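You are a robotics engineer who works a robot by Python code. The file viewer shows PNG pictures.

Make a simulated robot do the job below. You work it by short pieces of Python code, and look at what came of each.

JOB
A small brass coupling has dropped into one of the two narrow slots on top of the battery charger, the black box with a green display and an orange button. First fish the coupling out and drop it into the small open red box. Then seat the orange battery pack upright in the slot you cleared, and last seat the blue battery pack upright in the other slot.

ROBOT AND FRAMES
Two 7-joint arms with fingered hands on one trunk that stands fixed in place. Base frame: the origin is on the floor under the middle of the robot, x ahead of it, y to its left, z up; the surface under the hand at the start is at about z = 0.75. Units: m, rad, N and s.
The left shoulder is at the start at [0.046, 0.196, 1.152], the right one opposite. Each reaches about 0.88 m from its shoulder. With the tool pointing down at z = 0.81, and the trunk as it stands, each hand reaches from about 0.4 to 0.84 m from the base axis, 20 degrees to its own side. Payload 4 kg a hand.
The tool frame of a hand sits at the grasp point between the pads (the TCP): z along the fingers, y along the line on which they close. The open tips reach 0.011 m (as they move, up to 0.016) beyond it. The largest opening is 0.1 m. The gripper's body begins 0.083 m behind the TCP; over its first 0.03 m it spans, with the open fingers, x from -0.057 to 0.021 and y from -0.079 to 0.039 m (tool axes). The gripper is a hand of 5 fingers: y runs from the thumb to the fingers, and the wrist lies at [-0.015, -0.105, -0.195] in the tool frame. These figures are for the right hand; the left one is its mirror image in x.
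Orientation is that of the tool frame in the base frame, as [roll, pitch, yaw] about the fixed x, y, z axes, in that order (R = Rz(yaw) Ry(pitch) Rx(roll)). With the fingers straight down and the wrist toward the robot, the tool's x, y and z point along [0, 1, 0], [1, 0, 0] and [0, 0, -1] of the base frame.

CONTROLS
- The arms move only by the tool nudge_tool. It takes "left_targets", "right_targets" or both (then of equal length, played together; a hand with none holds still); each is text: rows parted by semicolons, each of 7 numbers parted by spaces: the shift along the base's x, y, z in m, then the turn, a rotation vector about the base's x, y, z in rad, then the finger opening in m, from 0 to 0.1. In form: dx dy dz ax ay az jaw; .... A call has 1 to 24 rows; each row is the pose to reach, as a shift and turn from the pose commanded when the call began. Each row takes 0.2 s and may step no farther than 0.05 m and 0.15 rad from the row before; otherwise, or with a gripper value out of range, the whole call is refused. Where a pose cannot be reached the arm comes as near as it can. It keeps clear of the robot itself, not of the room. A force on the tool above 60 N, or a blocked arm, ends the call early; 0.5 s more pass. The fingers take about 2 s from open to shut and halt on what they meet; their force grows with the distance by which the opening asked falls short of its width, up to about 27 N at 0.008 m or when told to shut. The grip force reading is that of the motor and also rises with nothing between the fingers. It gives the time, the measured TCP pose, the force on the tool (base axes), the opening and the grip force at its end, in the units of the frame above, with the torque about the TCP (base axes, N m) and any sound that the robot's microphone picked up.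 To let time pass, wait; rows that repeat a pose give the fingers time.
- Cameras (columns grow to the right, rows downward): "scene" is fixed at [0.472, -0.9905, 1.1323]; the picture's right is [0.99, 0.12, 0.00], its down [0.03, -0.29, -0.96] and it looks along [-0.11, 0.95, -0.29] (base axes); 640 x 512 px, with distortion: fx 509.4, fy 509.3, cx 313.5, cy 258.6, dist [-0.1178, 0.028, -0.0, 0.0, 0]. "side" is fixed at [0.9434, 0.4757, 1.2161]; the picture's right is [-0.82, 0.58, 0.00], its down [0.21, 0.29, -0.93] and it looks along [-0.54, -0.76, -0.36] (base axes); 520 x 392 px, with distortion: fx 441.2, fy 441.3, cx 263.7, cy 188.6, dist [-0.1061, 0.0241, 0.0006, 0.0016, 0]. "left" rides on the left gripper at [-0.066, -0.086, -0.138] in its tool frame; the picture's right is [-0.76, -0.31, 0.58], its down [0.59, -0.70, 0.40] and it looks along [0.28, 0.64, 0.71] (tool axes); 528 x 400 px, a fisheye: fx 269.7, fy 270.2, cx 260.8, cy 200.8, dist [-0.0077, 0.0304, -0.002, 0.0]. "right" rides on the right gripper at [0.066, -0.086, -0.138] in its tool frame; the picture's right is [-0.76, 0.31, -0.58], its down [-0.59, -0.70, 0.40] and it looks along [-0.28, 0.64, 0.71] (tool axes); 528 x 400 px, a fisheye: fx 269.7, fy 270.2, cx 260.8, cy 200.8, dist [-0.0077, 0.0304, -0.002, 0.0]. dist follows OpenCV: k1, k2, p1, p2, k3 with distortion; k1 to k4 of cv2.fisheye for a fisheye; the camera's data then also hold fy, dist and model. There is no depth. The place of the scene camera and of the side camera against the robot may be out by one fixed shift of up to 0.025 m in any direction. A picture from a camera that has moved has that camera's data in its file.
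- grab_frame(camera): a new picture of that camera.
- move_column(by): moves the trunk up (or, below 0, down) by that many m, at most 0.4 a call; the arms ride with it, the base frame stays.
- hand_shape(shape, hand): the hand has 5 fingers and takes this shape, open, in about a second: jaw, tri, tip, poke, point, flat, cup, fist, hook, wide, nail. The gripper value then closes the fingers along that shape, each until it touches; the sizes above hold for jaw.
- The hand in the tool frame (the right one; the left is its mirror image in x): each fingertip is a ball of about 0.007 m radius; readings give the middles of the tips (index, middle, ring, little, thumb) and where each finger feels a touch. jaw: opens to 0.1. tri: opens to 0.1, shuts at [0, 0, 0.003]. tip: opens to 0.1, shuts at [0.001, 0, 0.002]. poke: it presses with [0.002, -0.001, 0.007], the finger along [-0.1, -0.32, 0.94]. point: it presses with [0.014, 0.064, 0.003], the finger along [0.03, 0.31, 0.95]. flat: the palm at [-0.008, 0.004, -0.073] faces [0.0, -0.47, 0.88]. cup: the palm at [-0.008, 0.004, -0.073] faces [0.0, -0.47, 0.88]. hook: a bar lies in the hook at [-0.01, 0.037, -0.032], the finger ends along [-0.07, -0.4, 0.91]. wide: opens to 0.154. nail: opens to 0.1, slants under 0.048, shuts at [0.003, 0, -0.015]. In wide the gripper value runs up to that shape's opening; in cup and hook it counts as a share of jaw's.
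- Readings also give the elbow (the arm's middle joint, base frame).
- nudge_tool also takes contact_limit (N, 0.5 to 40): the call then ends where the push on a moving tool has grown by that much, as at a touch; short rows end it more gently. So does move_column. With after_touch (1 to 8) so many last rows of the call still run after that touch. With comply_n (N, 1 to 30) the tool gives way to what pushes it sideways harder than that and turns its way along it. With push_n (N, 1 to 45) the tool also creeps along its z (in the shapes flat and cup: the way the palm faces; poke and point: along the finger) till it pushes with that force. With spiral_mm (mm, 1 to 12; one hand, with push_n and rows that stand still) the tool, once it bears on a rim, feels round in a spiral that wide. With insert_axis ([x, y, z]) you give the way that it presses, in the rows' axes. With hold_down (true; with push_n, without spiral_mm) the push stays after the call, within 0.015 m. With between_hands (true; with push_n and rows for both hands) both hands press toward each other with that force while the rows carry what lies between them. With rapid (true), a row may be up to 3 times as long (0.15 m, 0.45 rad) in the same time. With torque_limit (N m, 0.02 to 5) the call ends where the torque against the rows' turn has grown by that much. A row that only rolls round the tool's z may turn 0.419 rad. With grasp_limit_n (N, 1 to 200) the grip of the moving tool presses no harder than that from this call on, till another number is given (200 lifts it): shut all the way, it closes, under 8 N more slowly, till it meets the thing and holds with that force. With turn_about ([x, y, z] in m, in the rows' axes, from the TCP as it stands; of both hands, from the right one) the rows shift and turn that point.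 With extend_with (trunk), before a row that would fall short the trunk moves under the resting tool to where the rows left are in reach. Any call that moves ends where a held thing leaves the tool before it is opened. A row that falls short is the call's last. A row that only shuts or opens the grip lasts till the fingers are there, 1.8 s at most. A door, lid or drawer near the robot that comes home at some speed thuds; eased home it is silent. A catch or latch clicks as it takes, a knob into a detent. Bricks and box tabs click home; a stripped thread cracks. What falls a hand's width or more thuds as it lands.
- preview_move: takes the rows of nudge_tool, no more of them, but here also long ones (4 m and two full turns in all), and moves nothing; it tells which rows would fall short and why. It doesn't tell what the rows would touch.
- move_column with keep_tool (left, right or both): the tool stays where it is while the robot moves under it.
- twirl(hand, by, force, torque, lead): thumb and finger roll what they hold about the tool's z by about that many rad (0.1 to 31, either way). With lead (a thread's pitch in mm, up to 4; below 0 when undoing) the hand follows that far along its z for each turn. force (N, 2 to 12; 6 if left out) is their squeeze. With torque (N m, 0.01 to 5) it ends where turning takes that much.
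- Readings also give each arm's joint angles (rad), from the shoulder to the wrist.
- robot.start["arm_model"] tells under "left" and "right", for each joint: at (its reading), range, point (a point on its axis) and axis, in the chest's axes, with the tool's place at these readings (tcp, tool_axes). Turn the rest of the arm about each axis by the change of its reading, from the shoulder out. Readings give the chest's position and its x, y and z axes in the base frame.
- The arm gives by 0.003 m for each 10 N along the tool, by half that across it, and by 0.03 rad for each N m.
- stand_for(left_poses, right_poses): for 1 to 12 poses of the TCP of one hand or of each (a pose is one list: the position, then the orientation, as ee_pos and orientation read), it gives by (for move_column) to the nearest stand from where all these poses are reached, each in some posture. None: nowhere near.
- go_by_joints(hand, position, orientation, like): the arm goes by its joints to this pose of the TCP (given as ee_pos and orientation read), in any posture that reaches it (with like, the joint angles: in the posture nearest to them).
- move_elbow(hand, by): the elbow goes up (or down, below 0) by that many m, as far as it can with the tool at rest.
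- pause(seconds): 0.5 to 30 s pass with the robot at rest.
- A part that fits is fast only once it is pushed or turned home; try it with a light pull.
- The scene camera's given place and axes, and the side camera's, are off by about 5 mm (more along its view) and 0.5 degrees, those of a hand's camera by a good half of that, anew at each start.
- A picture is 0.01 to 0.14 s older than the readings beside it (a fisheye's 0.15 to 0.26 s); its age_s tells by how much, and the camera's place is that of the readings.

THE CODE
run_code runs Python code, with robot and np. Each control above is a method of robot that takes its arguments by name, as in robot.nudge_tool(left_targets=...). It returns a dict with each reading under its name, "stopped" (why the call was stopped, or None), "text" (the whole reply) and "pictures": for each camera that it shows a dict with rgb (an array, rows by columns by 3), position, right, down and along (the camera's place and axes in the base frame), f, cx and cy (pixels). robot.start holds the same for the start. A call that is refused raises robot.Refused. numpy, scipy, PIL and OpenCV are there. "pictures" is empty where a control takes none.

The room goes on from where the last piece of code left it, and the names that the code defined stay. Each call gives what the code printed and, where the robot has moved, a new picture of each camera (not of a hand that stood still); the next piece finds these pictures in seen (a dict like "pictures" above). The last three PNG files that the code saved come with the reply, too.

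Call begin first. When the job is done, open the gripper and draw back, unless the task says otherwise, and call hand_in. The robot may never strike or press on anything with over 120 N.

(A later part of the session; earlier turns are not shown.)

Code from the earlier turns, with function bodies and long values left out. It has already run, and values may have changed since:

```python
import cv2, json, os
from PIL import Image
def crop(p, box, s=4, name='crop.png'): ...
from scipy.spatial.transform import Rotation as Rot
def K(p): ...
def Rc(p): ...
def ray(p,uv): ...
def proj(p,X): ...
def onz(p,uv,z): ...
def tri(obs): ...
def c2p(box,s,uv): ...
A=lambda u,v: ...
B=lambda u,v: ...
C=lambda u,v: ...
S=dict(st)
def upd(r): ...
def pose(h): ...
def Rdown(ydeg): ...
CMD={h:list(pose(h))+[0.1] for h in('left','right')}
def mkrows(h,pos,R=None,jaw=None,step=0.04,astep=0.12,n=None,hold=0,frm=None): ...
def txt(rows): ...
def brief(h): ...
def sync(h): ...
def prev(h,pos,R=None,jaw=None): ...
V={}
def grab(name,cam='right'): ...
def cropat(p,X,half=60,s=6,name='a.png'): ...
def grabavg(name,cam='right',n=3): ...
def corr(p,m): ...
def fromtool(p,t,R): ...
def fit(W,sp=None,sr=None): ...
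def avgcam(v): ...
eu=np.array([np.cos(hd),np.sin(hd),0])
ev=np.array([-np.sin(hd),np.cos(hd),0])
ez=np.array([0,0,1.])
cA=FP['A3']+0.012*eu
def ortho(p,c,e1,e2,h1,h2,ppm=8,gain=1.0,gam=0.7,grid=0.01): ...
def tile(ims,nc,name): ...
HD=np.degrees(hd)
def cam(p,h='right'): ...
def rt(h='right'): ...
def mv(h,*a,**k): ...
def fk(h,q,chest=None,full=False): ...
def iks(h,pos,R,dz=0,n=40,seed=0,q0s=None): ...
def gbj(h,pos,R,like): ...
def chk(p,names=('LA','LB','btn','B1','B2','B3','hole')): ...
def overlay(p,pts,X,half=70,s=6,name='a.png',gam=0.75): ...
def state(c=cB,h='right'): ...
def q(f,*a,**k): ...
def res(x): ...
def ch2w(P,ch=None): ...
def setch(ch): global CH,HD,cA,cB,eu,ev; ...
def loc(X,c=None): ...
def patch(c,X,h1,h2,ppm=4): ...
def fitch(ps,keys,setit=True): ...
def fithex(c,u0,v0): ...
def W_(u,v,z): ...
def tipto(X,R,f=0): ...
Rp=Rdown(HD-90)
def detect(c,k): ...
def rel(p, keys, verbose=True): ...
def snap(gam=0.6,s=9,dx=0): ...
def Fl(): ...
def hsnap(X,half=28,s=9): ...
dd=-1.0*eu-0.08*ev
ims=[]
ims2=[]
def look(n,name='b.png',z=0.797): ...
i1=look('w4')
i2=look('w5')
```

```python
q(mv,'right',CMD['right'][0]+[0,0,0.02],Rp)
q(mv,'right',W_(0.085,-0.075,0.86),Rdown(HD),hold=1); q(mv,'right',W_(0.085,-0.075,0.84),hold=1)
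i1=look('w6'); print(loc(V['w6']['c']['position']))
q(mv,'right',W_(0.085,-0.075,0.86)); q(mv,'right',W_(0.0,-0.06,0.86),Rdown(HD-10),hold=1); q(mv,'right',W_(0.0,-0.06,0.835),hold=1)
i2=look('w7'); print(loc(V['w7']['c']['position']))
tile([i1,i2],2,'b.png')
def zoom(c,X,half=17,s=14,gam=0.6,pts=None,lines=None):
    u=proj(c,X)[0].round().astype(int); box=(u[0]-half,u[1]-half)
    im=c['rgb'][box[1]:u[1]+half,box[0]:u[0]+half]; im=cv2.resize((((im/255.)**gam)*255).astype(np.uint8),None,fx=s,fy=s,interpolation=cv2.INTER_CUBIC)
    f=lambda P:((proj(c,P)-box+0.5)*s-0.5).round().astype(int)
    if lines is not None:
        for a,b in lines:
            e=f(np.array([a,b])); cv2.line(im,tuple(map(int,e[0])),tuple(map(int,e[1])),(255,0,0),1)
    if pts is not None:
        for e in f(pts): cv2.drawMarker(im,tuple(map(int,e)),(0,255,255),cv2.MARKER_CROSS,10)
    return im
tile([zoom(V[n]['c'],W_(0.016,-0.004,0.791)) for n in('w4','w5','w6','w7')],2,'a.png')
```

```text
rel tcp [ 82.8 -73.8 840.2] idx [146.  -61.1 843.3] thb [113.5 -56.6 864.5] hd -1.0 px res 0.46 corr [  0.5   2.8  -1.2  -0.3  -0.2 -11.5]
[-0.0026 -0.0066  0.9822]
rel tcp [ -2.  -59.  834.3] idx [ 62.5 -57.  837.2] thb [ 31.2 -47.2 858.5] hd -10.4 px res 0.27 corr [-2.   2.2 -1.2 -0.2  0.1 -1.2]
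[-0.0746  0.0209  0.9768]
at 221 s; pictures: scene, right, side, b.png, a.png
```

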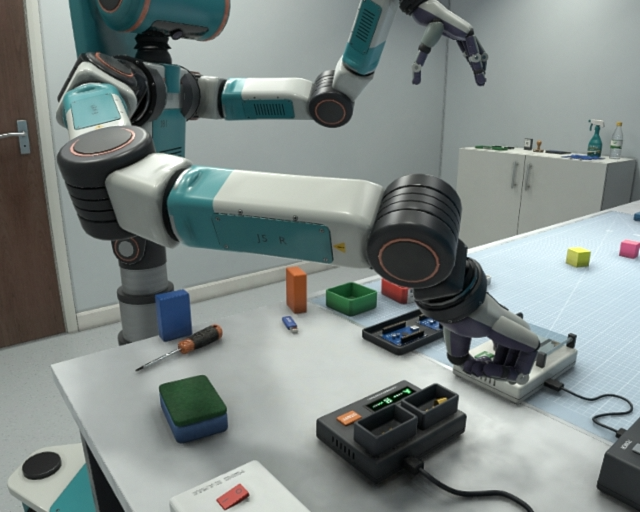

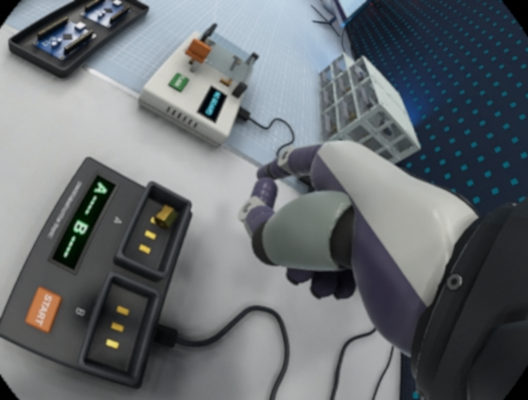

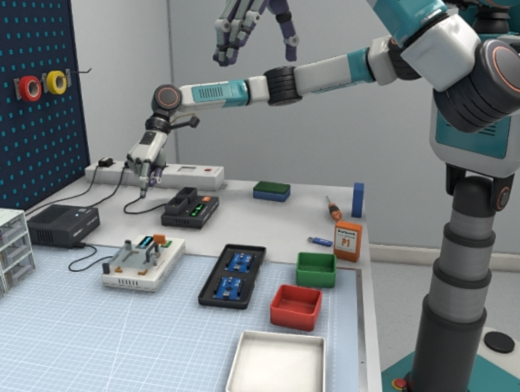

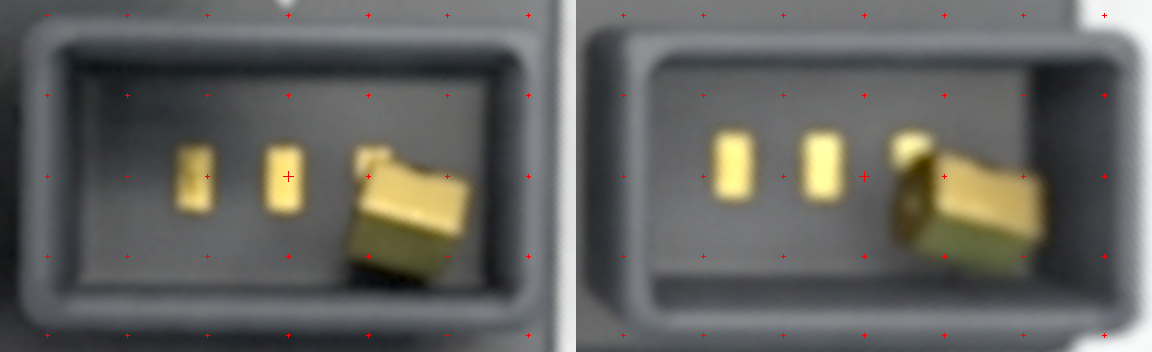

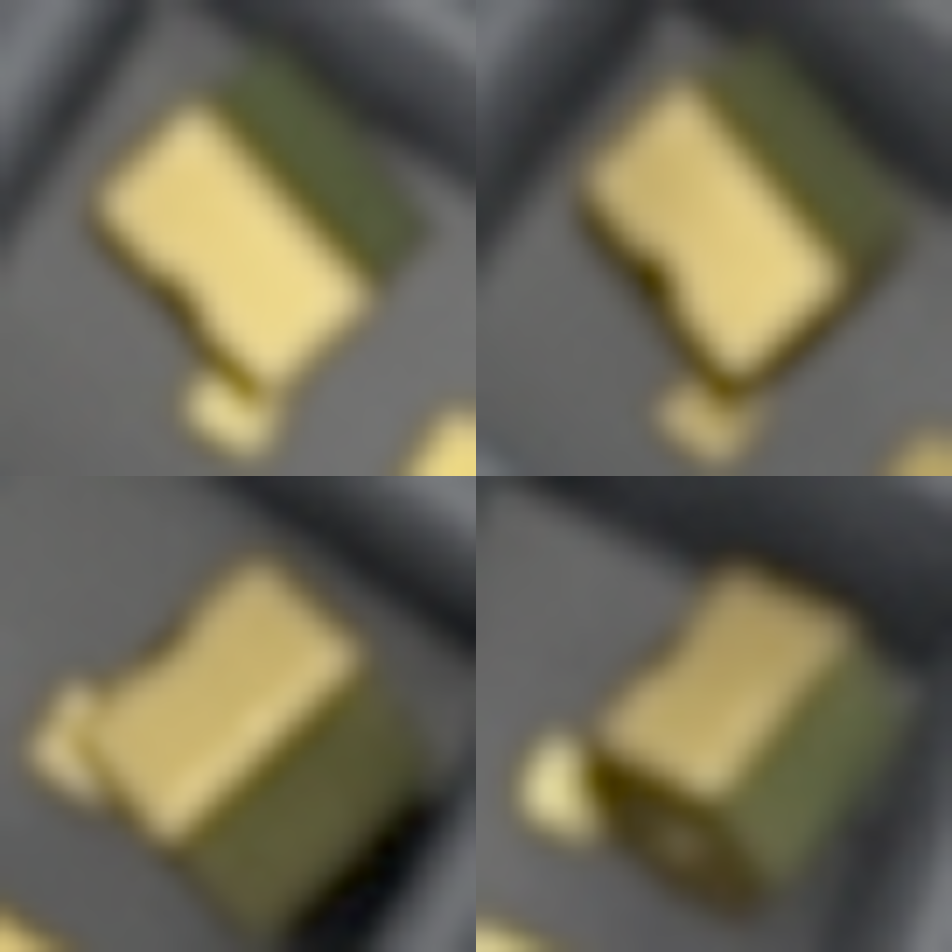

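```python
Rp=Rdown(HD-90)
q(mv,'right',CMD['right'][0]+[0,0,0.025]); 
q(mv,'right',tipto(W_(0.021,-0.0074,0.86),Rp),Rp,hold=1)
def servo_tip(u,v,z,keys,f=0,n=2):
    es=[]
    for i in range(n):
        p=grabavg('sv',n=1); t,Rt,c=rel(p,keys); es.append(loc(t+Rt.apply(p['tips'][f])))
    tip=np.mean(es,0)
    q(mv,'right',CMD['right'][0]+(u-tip[0])*eu+(v-tip[1])*ev+[0,0,z-tip[2]],step=0.003,hold=2); state(cA)
q(mv,'right',tipto(W_(0.021,-0.0074,0.826),Rp),step=0.007,hold=2)
servo_tip(0.021,-0.0070,0.818,['btn','DA','DB'])
servo_tip(0.021,-0.0070,0.813,['btn','DA','DB'])
ims=[snap()]
r=q(mv,'right',CMD['right'][0]+[0,0,-0.013],step=0.001,contact_limit=2); state(cA)
ims.append(snap()); state(cA); print(Fl())
tile(ims,2,'a.png'); Image.fromarray(hsnap(W_(0.015,-0.005,0.796),25,14)).save('b.png')
```

```text
rel tcp [  7.6  57.2 822.2] idx [ 21.1  -5.9 825.5] thb [ 25.2  26.8 846.6] hd -90.2 px res 0.19 corr [-0.9  1.5  0.3 -0.5  0.2  0.1]
rel tcp [  7.7  56.9 822.4] idx [ 21.2  -6.1 825.8] thb [ 25.3  26.5 846.9] hd -90.2 px res 0.14 corr [-1.4  0.5  0.2 -0.2  0.1 -0.5]
tcp [  6.5  54.3 813.3] idx [ 20.   -8.8 816.7] thb [ 24.1  23.9 837.8] F [0.23, 0.08, 0.31] grip 0.0 w 0.0001 touch None
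rel tcp [  5.7  56.4 814.5] idx [ 19.3  -6.6 817.9] thb [ 23.3  26.1 838.9] hd -90.1 px res 0.20 corr [-1.   0.9  0.4 -0.6  0.3  1.7]
rel tcp [  5.8  56.4 814.5] idx [ 19.3  -6.6 817.9] thb [ 23.4  26.  839. ] hd -90.2 px res 0.22 corr [-0.9  1.   0.5 -0.6  0.3  1.4]
tcp [  9.1  55.  810.2] idx [ 22.5  -8.  813.6] thb [ 26.6  24.6 834.7] F [0.25, 0.0, 0.24] grip 0.0 w 0.0001 touch None
stopped: stopped in row 14 (right hand): the force on the tool changed by as much as was asked; the
tcp [  8.8  53.3 797.1] idx [ 21.8  -9.7 801.5] thb [ 26.3  22.9 821.6] F [0.7, -0.9, 0.5] grip 0.1 w 0.0932 touch [(0, [23.3, -8.9, 797.1])]
tcp [  8.6  53.1 797.5] idx [ 22.9  -9.  800.2] thb [ 26.1  22.7 822. ] F [-0.57, -1.15, 1.45] grip 0.1 w 0.0932 touch [(0, [23.6, -9.0, 797.6])]
[-1.21 -0.44  1.45]
at 238 s; pictures: scene, right, side, a.png, b.png
```

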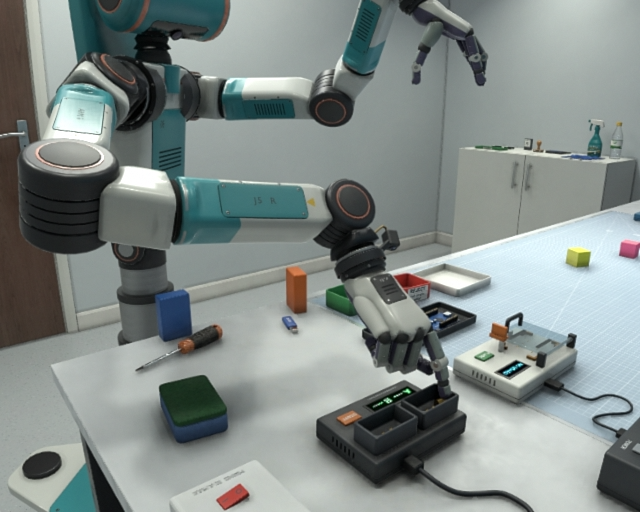

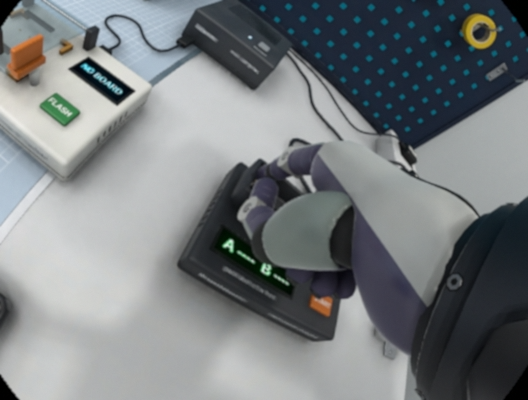

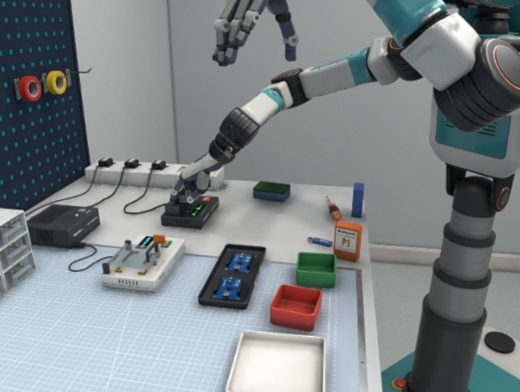

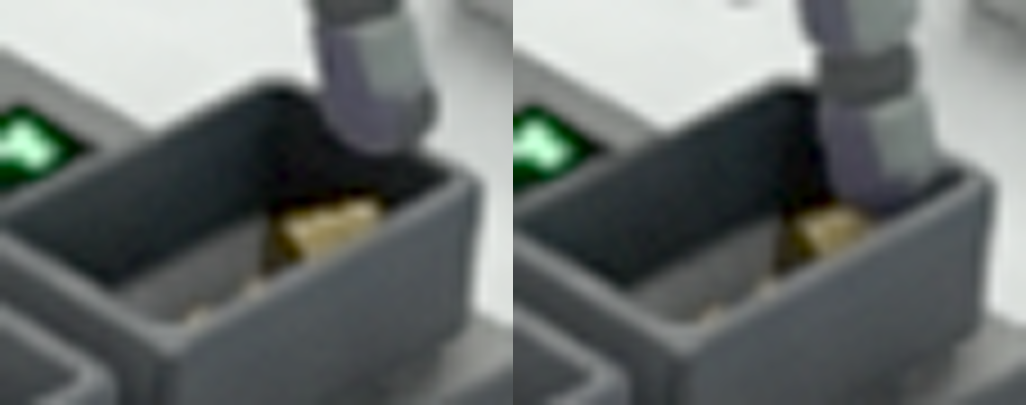

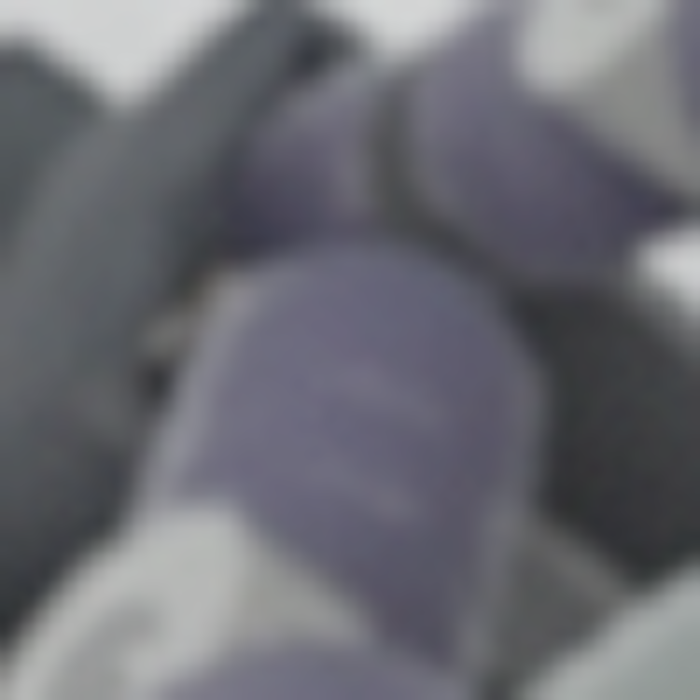

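```python
dd=-0.97*eu+0.24*ev
ims=[];ims2=[]
for i in range(2):
    q(mv,'right',CMD['right'][0]+0.004*dd+[0,0,-0.0005],step=0.0006,hold=2); state(cA); print(Fl())
    ims.append(snap()); state(cA); print(Fl()); ims2.append(hsnap(W_(0.012,-0.003,0.796)))
tile(ims,2,'a.png'); tile(ims2,2,'b.png')
```

```text
tcp [  5.3  54.3 797.6] idx [ 19.6  -6.8 802.3] thb [ 22.9  24.  822.2] F [0.89, 0.7, 2.43] grip 0.0 w 0.0929 touch [(0, [19.1, -7.8, 796.2])]
[ 1.13 -0.11  2.43]
tcp [  5.   55.1 797.9] idx [ 17.9  -8.2 801.7] thb [ 22.6  24.9 822.5] F [1.04, 0.44, 2.37] grip 0.1 w 0.0929 touch [(0, [18.7, -8.5, 796.8])]
[ 1.06 -0.4   2.37]
tcp [  1.5  56.6 798.5] idx [ 14.4  -3.8 802.3] thb [ 19.   26.4 823.1] F [0.55, 0.21, 2.53] grip 0.0 w 0.0932 touch [(0, [14.7, -4.5, 796.7])]
[ 0.54 -0.23  2.53]
tcp [  1.7  56.5 798.4] idx [ 14.6  -5.9 801.1] thb [ 19.3  26.3 823. ] F [-0.14, -0.12, 2.28] grip 0.1 w 0.0932 touch [(0, [14.9, -5.4, 796.9])]
[-0.18  0.01  2.28]
at 244 s; pictures: scene, right, side, a.png, b.png
```

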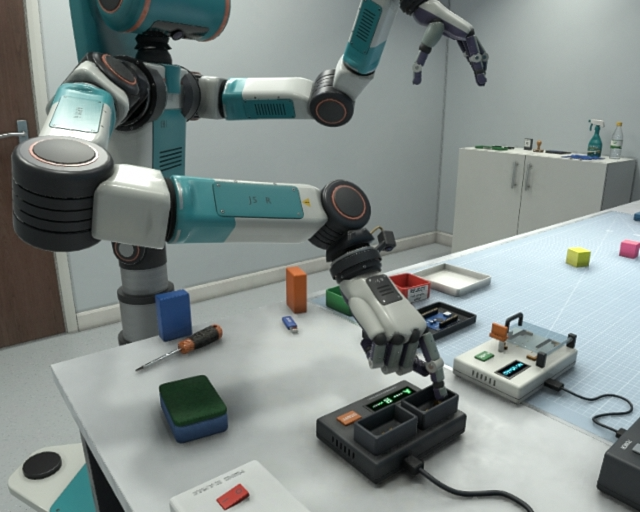

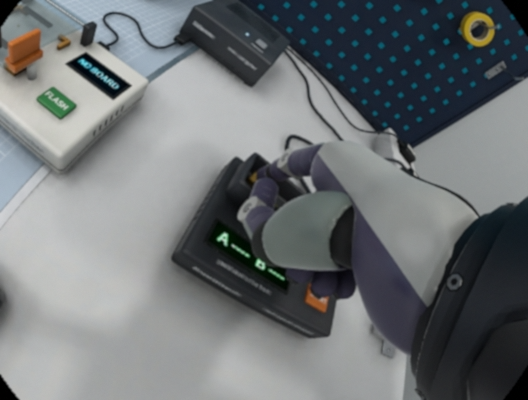

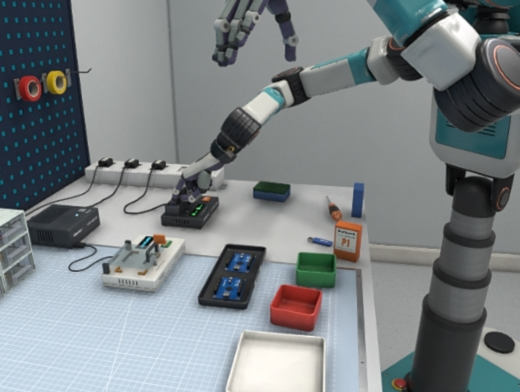

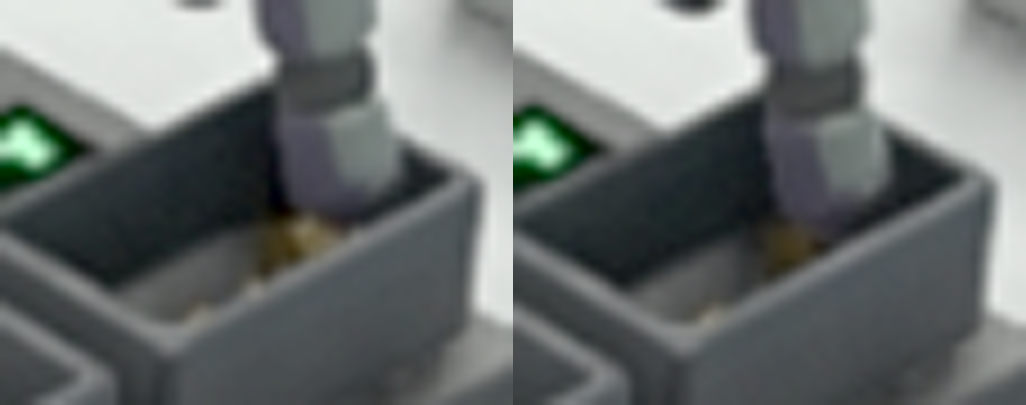

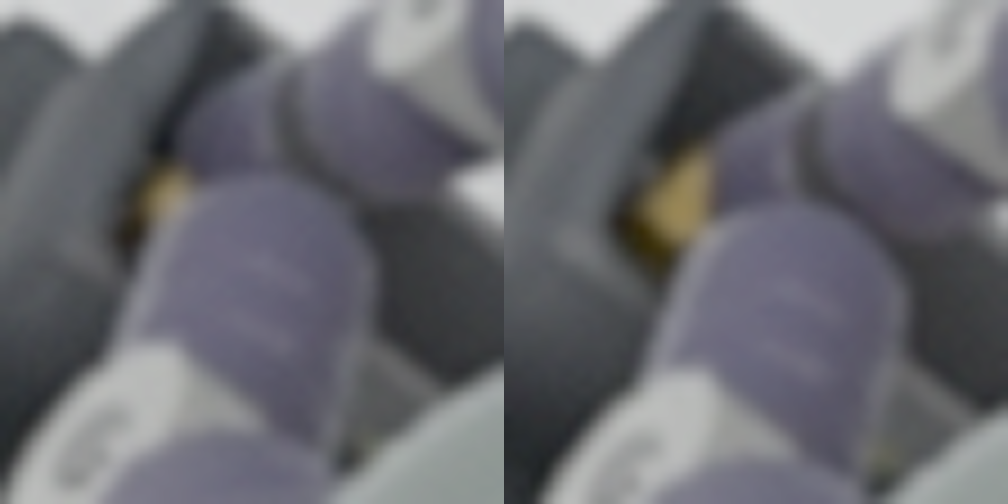

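```python
def liftlook():
    q(mv,'right',CMD['right'][0]+[0,0,0.005],step=0.001); 
    q(mv,'right',CMD['right'][0]+[0,0,0.04],step=0.008)
    q(mv,'right',W_(-0.052,-0.082,0.845),Rp,hold=1)
    i1=look('w8'); print(loc(V['w8']['c']['position']))
    tile([i1,cv2.resize(snap(),(576,352))],2,'b.png')
liftlook()
```

```text
rel tcp [-54.3 -78.4 845.2] idx [ -41.1 -140.5  848.5] thb [ -37.  -109.   869.5] hd -90.4 px res 0.37 corr [-1.3  0.  -0.2 -0.1 -0.  -3.5]
[0.0115 0.0072 0.9878]
at 252 s; pictures: scene, right, side, b.png
```

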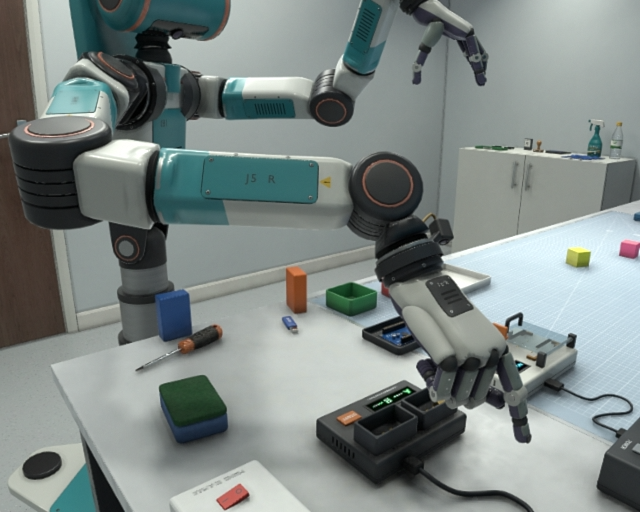

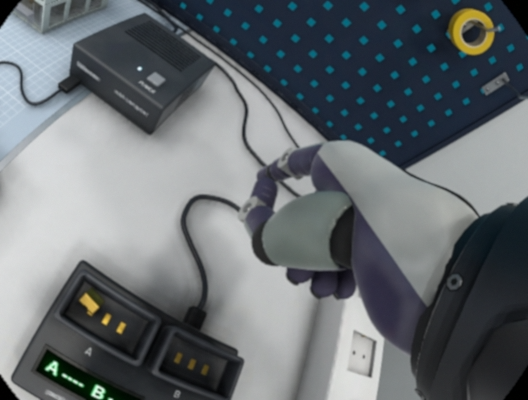

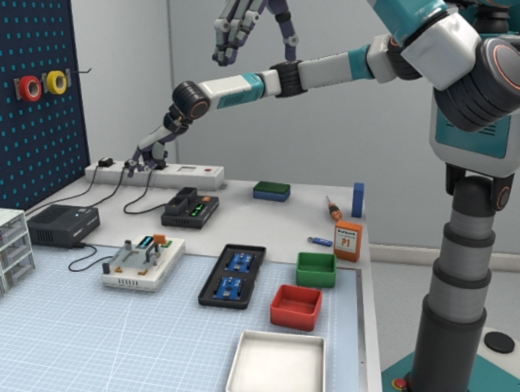

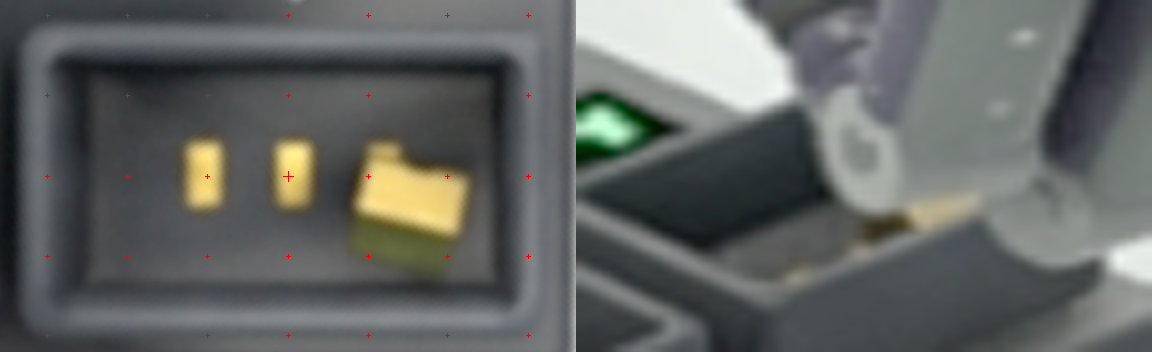

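```python
q(mv,'right',CMD['right'][0]+[0,0,0.05])
q(mv,'right',[0.52,-0.62,0.93],Rdown(7),hold=1)
r=upd(robot.hand_shape(shape='poke',hand='right')); q(mv,'right',hold=4)
p=grabavg('prof2','scene'); print(S['right_fingertips'])
t,R=pose('right'); tip=t+R.apply(S['right_fingertips'][0])
Image.fromarray(ortho(p,tip+[-0.0118,0,0.003],R.apply([0,1,0]),ez,0.05,0.05,9,1.3)).save('b.png')
```

```text
[[0.0012, 0.0122, 0.0032], [-0.009, -0.0124, -0.0312], [-0.0237, -0.0173, -0.0408], [-0.0346, -0.016, -0.0482], [0.0369, 0.0374, -0.0283]]
at 258 s; pictures: scene, right, side, b.png
```

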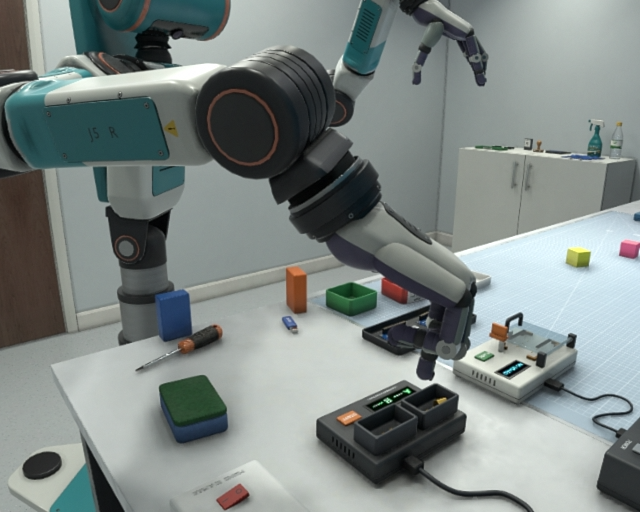

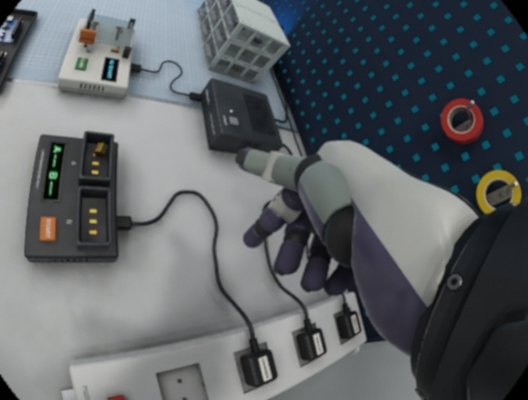

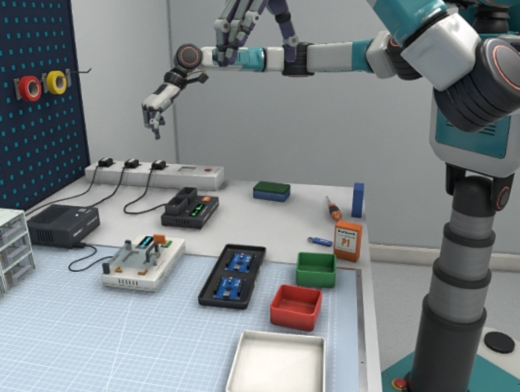

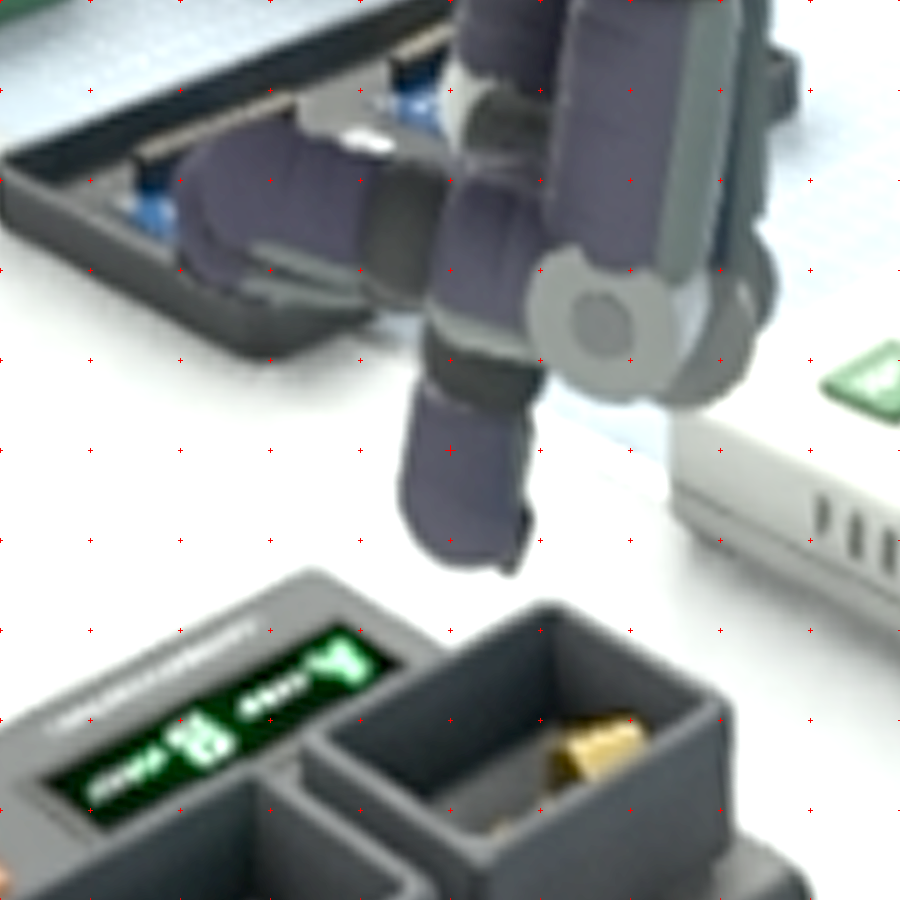

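```python
Rh=Rdown(HD-8)*Rot.from_rotvec([np.radians(10),0,0])
print('tool z in slot frame',Rh.apply([0,0,1])@eu,Rh.apply([0,0,1])@ev)
q(mv,'right',tipto(W_(0.02,-0.006,0.87),Rh),Rh,hold=1); print(S['right_joint angles'])
q(mv,'right',tipto(W_(0.02,-0.006,0.83),Rh),step=0.012,hold=2)
KH=['LA','LB','btn','DA','DB','A3']
servo_tip(0.0198,-0.006,0.816,KH)
p=grabavg('hk',n=2); t,Rt,c=rel(p,KH)
Image.fromarray(zoom(c,W_(0.012,-0.003,0.80),45,10,pts=np.array([t+Rt.apply(p['tips'][0]),W_(0.0212,-0.0068,0.798),W_(0.0283,-0.0153,0.804),W_(0.0283,0.0153,0.804)]))).save('a.png')
Image.fromarray(snap(s=14)).save('b.png')
```

```text
tool z in slot frame -0.17195824553872407 0.024167155361971088
[1.087, 1.119, -0.897, 1.271, 1.553, -1.244, -0.593]
rel tcp [  6.8  -5.1 832.8] idx [ 17.3  -5.2 828.2] thb [ 55.1  24.9 854.3] hd -8.5 px res 0.22 corr [-0.7  0.5  0.2 -0.1 -0.2 -5.6]
rel tcp [  7.4  -4.7 833.1] idx [ 17.9  -4.8 828.5] thb [ 55.   24.8 854.4] hd -8.4 px res 0.40 corr [-0.8  0.8  0.2 -0.1 -0.2 -5.3]
tcp [  9.7  -6.5 822.2] idx [ 20.3  -6.6 817.6] thb [ 57.1  23.3 843.5] F [-0.01, 0.06, 0.05] grip 0.0 w 0.0 touch None
rel tcp [  8.9  -3.7 822.2] idx [ 19.4  -3.9 817.6] thb [ 56.5  25.7 843.5] hd -8.4 px res 0.30 corr [-1.9  2.  -0.1 -0.1 -0.2 -5.4]
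at 266 s; pictures: scene, right, side, a.png, b.png
```

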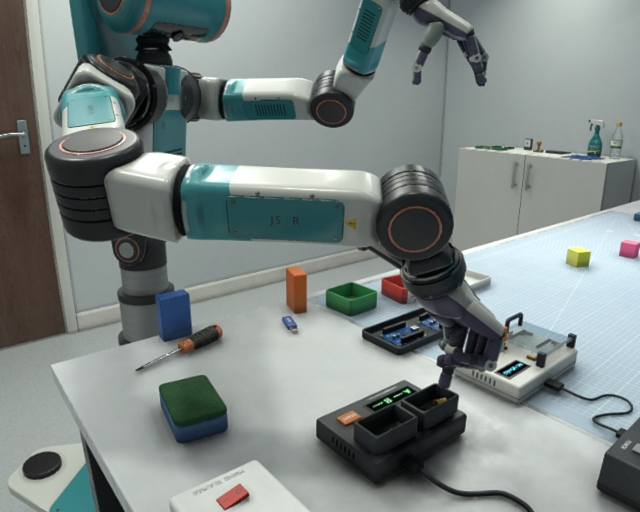

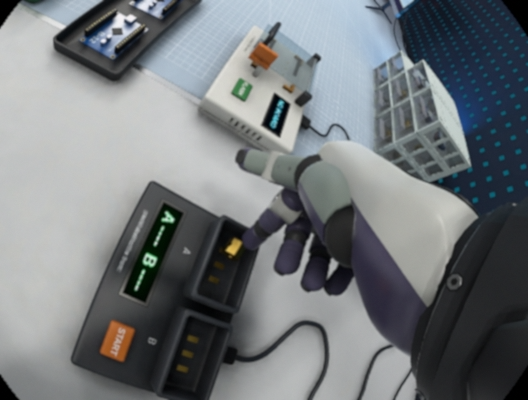

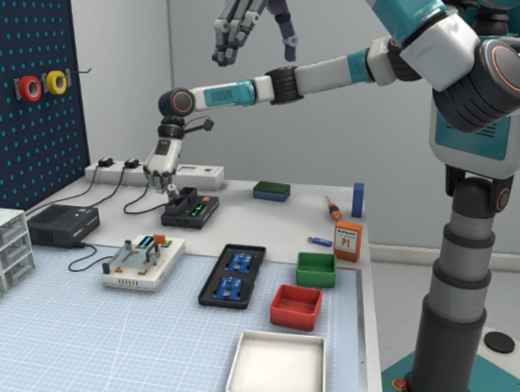

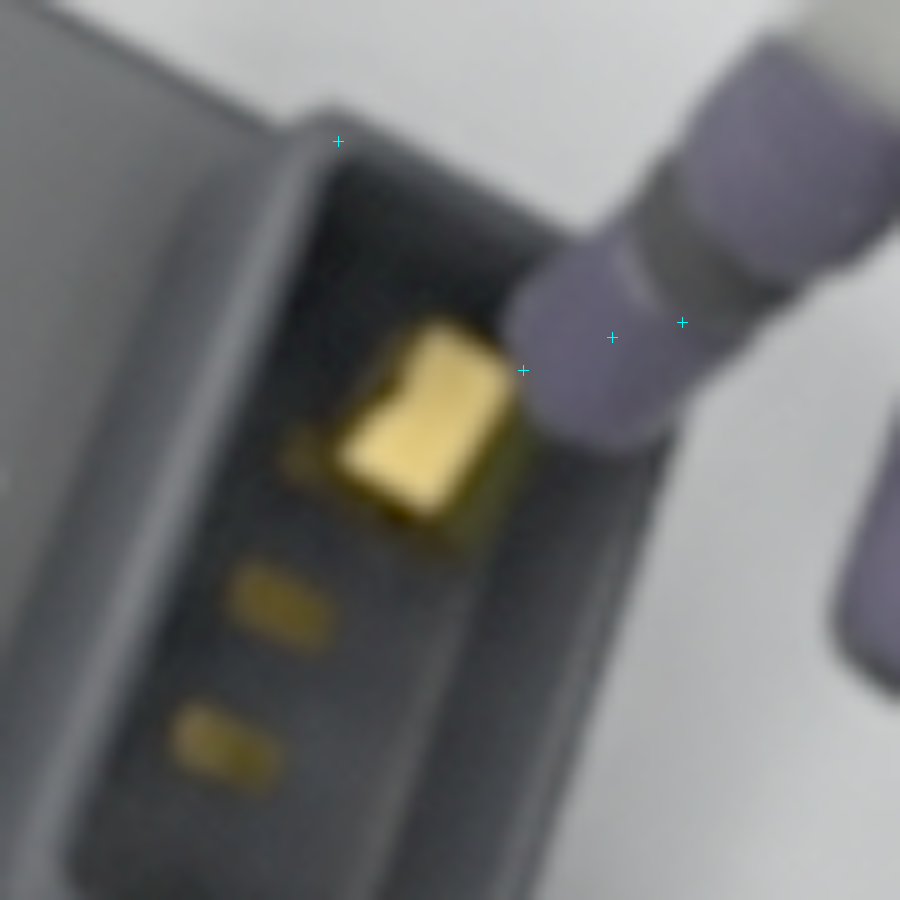

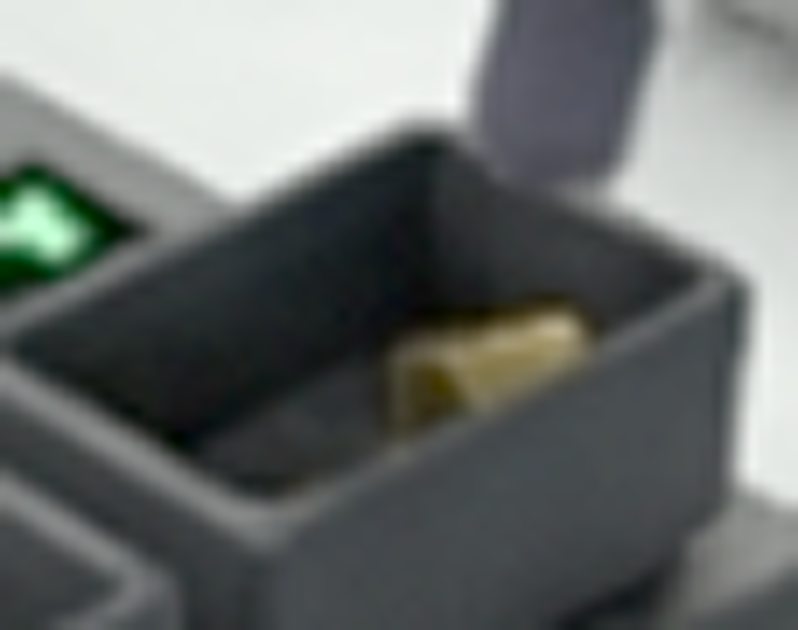

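```python
def hview(s=10,half=32,X=None):
    p=grabavg('hk',n=2); t,Rt,c=rel(p,KH)
    return zoom(c,W_(0.010,-0.003,0.797) if X is None else X,half,s,pts=np.array([W_(0.0212,-0.0068,0.798),W_(0.0283,-0.0153,0.804),W_(0.0283,0.0153,0.804),W_(0.0,0.0,0.797)]))
servo_tip(0.0203,-0.0062,0.810,KH)
servo_tip(0.0203,-0.0062,0.807,KH)
r=q(mv,'right',CMD['right'][0]+[0,0,-0.010],step=0.0008,contact_limit=2); state(cA)
i1=hview(); state(cA); print(Fl())
Image.fromarray(i1).save('a.png'); Image.fromarray(snap(s=12)).save('b.png')
```

```text
rel tcp [  9.6  -3.3 822. ] idx [ 20.2  -3.4 817.4] thb [ 56.5  26.4 843.2] hd -8.3 px res 0.15 corr [-2.3  0.7  0.2 -0.1 -0.1 -3.2]
rel tcp [  9.2  -4.4 822.4] idx [ 19.7  -4.5 817.8] thb [ 56.1  25.2 843.5] hd -8.4 px res 0.14 corr [-1.8  1.9 -0.2 -0.  -0.  -5.1]
tcp [ 10.5  -9.  814.7] idx [ 21.   -9.1 810.1] thb [ 57.2  20.8 835.8] F [0.39, 0.48, 0.01] grip 0.1 w 0.0 touch None
rel tcp [ 10.2  -7.3 814.5] idx [ 20.8  -7.4 809.9] thb [ 57.1  22.3 835.7] hd -8.4 px res 0.32 corr [ 1.   2.5 -1.   0.  -0.1 -2.3]
rel tcp [ 10.2  -6.7 815.4] idx [ 20.8  -6.9 810.8] thb [ 57.1  22.9 836.5] hd -8.3 px res 0.38 corr [-1.9  1.2  0.4 -0.1 -0.3 -4.4]
tcp [  9.5  -6.9 811. ] idx [ 19.6  -7.  807.5] thb [ 56.2  23.  832.1] F [0.03, 0.26, -0.3] grip 0.2 w 0.0 touch None
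stopped: stopped in row 12 (right hand): the force on the tool changed by as much as was asked; the
tcp [  8.5  -7.6 806.2] idx [ 14.   -6.3 803.8] thb [ 55.8  22.9 827.1] F [0.5, -0.3, 0.4] grip 0.1 w 0.0 touch None
rel tcp [  8.7  -4.6 805.4] idx [ 16.2  -4.3 802. ] thb [ 56.2  25.6 826.2] hd -8.4 px res 0.17 corr [-0.8  1.7 -0.3 -0.  -0.1 -4. ]
tcp [  8.7  -7.1 805.7] idx [ 16.2  -6.7 802.2] thb [ 56.1  23.3 826.5] F [0.19, 0.23, 0.74] grip 0.0 w 0.0 touch [(0, [15.8, -5.8, 795.9])]
[0.3  0.04 0.74]
at 276 s; pictures: scene, right, side, a.png, b.png
```

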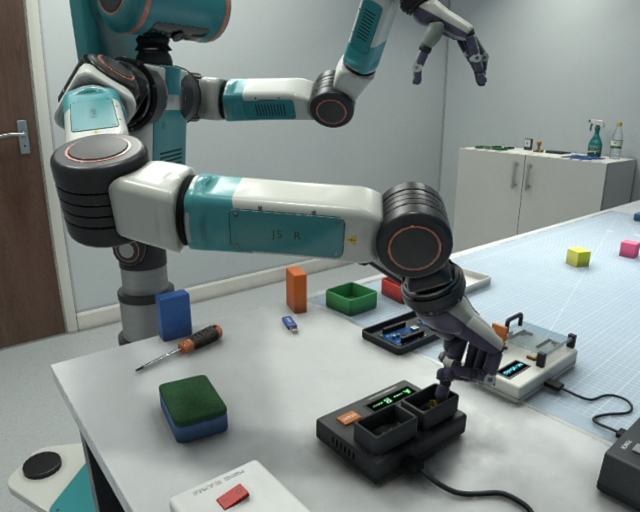

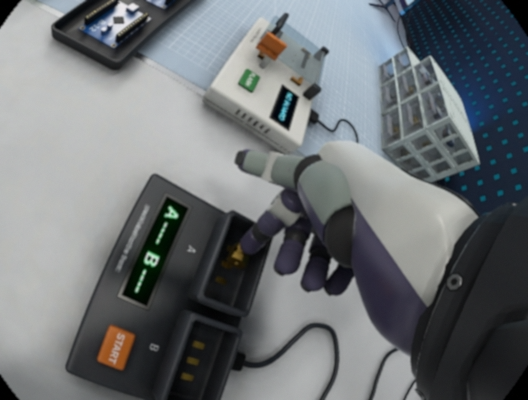

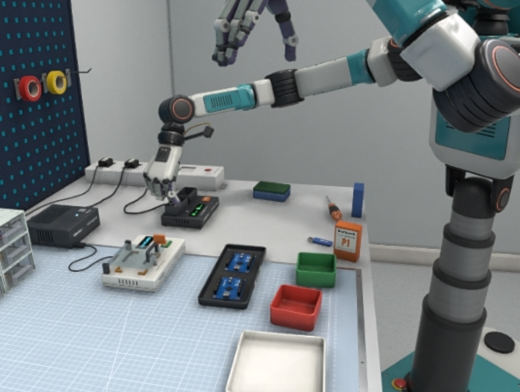

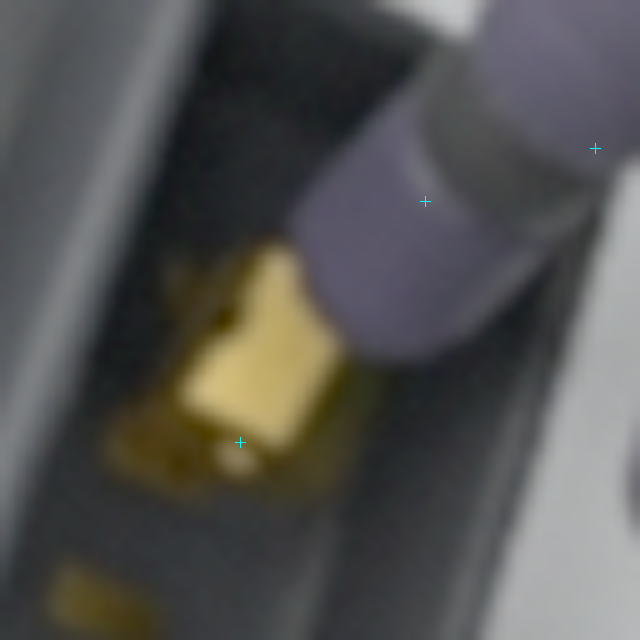

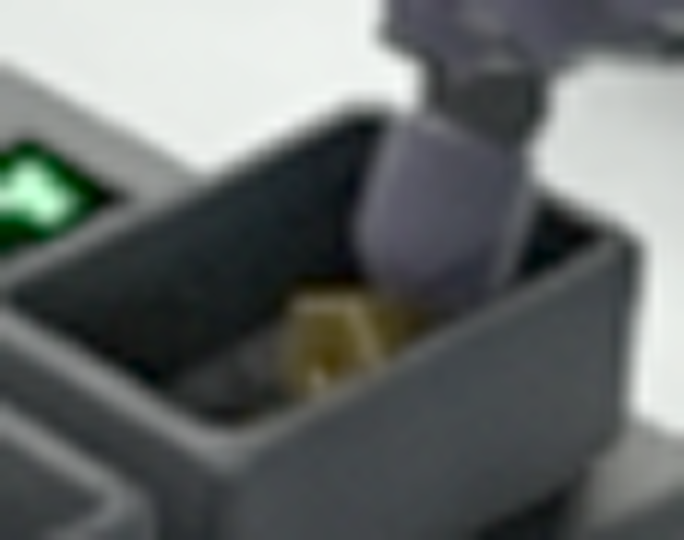

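```python
q(mv,'right',CMD['right'][0]+[0,0,0.005],step=0.001); state(cA)
q(mv,'right',CMD['right'][0]+[0,0,0.04],step=0.008); state(cA)
HK=CMD['right'][0].copy()
def toplook():
    q(mv,'right',W_(0.06,-0.055,0.852),hold=1)
    i1=look('w9'); print('cam',loc(V['w9']['c']['position']))
    tile([i1,cv2.resize(snap(),(446,352))],2,'b.png')
toplook()
```

```text
tcp [  8.   -7.2 810.5] idx [ 17.   -7.5 806.9] thb [ 55.1  22.9 832. ] F [-0.8, -0.2, 0.7] grip 0.0 w 0.0 touch None
tcp [  7.9  -6.8 851.2] idx [ 17.   -7.1 847.7] thb [ 54.9  23.3 872.8] F [0.2, -0.1, 0.0] grip 0.1 w 0.0 touch None
rel tcp [ 60.  -52.2 850.9] idx [ 69.1 -52.5 847.4] thb [107.1 -22.1 872.5] hd -8.2 px res 0.50 corr [-0.9  2.4 -0.9 -0.   0.  -2.8]
cam [0.01   0.0214 1.006 ]
at 282 s; pictures: scene, right, side, b.png
```

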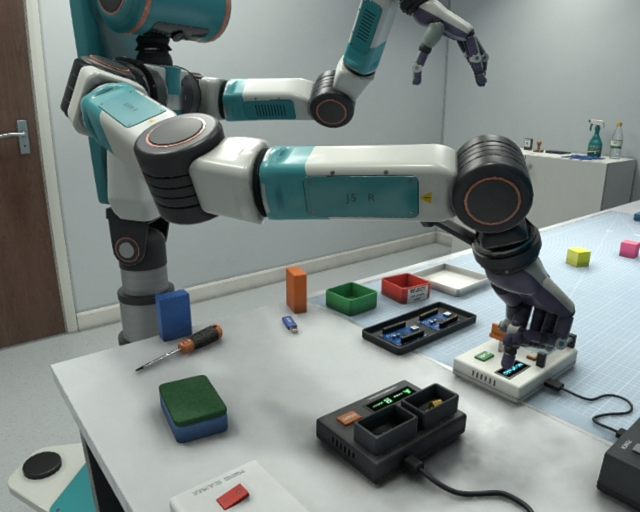

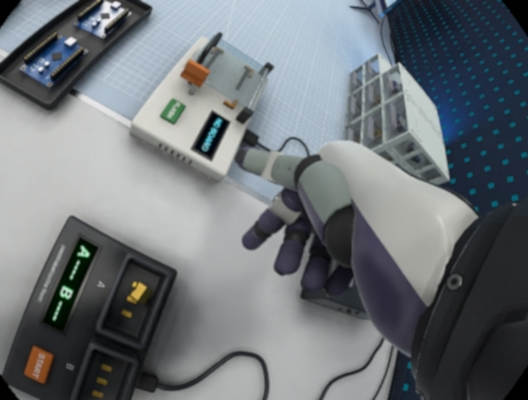

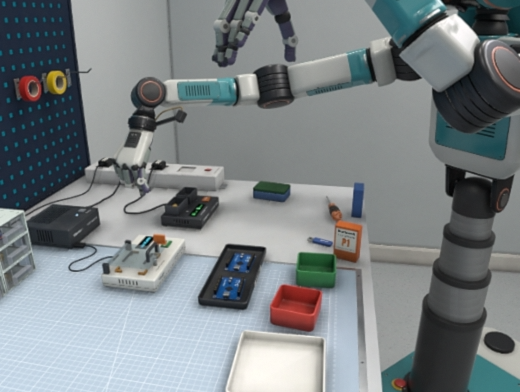

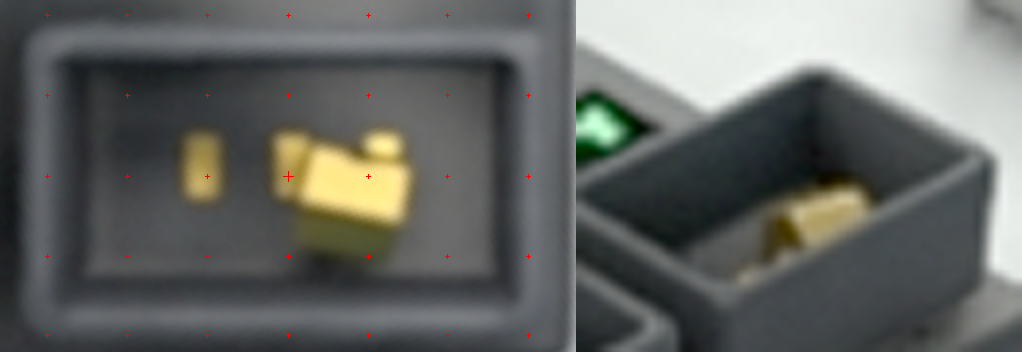

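```python
Rh=Rdown(HD-3)*Rot.from_rotvec([np.radians(-7),0,0])
q(mv,'right',tipto(W_(0.02,-0.0035,0.85),Rh),Rh,hold=1)
q(mv,'right',tipto(W_(0.02,-0.0035,0.825),Rh),step=0.012,hold=2)
servo_tip(0.0203,-0.0032,0.812,KH)
servo_tip(0.0203,-0.0032,0.806,KH)
r=q(mv,'right',CMD['right'][0]+[0,0,-0.0125],step=0.0008,contact_limit=1.8); state(cA)
i1=hview(); state(cA); print(Fl())
Image.fromarray(i1).save('a.png'); Image.fromarray(snap(s=12)).save('b.png')
```

```text
rel tcp [ 12.5  -0.8 823.4] idx [ 22.2  -0.3 822.7] thb [ 48.4  33.9 856.5] hd -2.9 px res 0.14 corr [-2.5  1.5 -0.7 -0.3  0.3 -4.5]
rel tcp [ 12.5  -0.9 823.5] idx [ 22.2  -0.3 822.7] thb [ 48.2  33.2 855.7] hd -2.9 px res 0.13 corr [-2.4  1.6 -0.7 -0.3  0.2 -4.3]
tcp [  9.5  -7.2 814.6] idx [ 19.1  -6.7 813.9] thb [ 45.   26.7 847.4] F [0.04, -0.13, -0.14] grip 0.0 w 0.0 touch None
rel tcp [  8.1  -5.3 813.7] idx [ 17.8  -4.8 813. ] thb [ 43.8  30.3 845.6] hd -3.0 px res 0.26 corr [-2.4  0.   0.3 -0.1 -0.2 -4.3]
rel tcp [  9.2  -4.3 814.3] idx [ 18.9  -3.8 813.5] thb [ 44.7  30.1 847. ] hd -2.9 px res 0.42 corr [-1.7  0.7 -0.8 -0.4  0.4 -2.2]
tcp [ 10.7  -4.8 807.4] idx [ 20.4  -4.2 806.7] thb [ 46.   29.7 840.2] F [-0.14, -0.11, 0.23] grip 0.0 w 0.0 touch None
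tcp [ 11.7  -4.9 794.8] idx [ 18.9  -3.  795.8] thb [ 47.   29.6 827.6] F [-0.5, -0.1, 0.3] grip 0.0 w 0.0 touch [(0, [28.3, -3.9, 807.6])]
rel tcp [  9.7  -3.5 794.5] idx [ 19.9  -3.5 793.1] thb [ 45.8  31.2 826.7] hd -2.9 px res 0.36 corr [-2.6  0.5 -0.3 -0.3  0.1 -2.9]
tcp [ 11.5  -5.3 794.4] idx [ 21.6  -5.2 792.9] thb [ 47.4  29.6 826.6] F [0.1, 0.09, 0.21] grip 0.0 w 0.0 touch [(0, [27.1, -3.9, 811.1])]
[ 0.13 -0.    0.21]
at 295 s; pictures: scene, right, side, a.png, b.png
```

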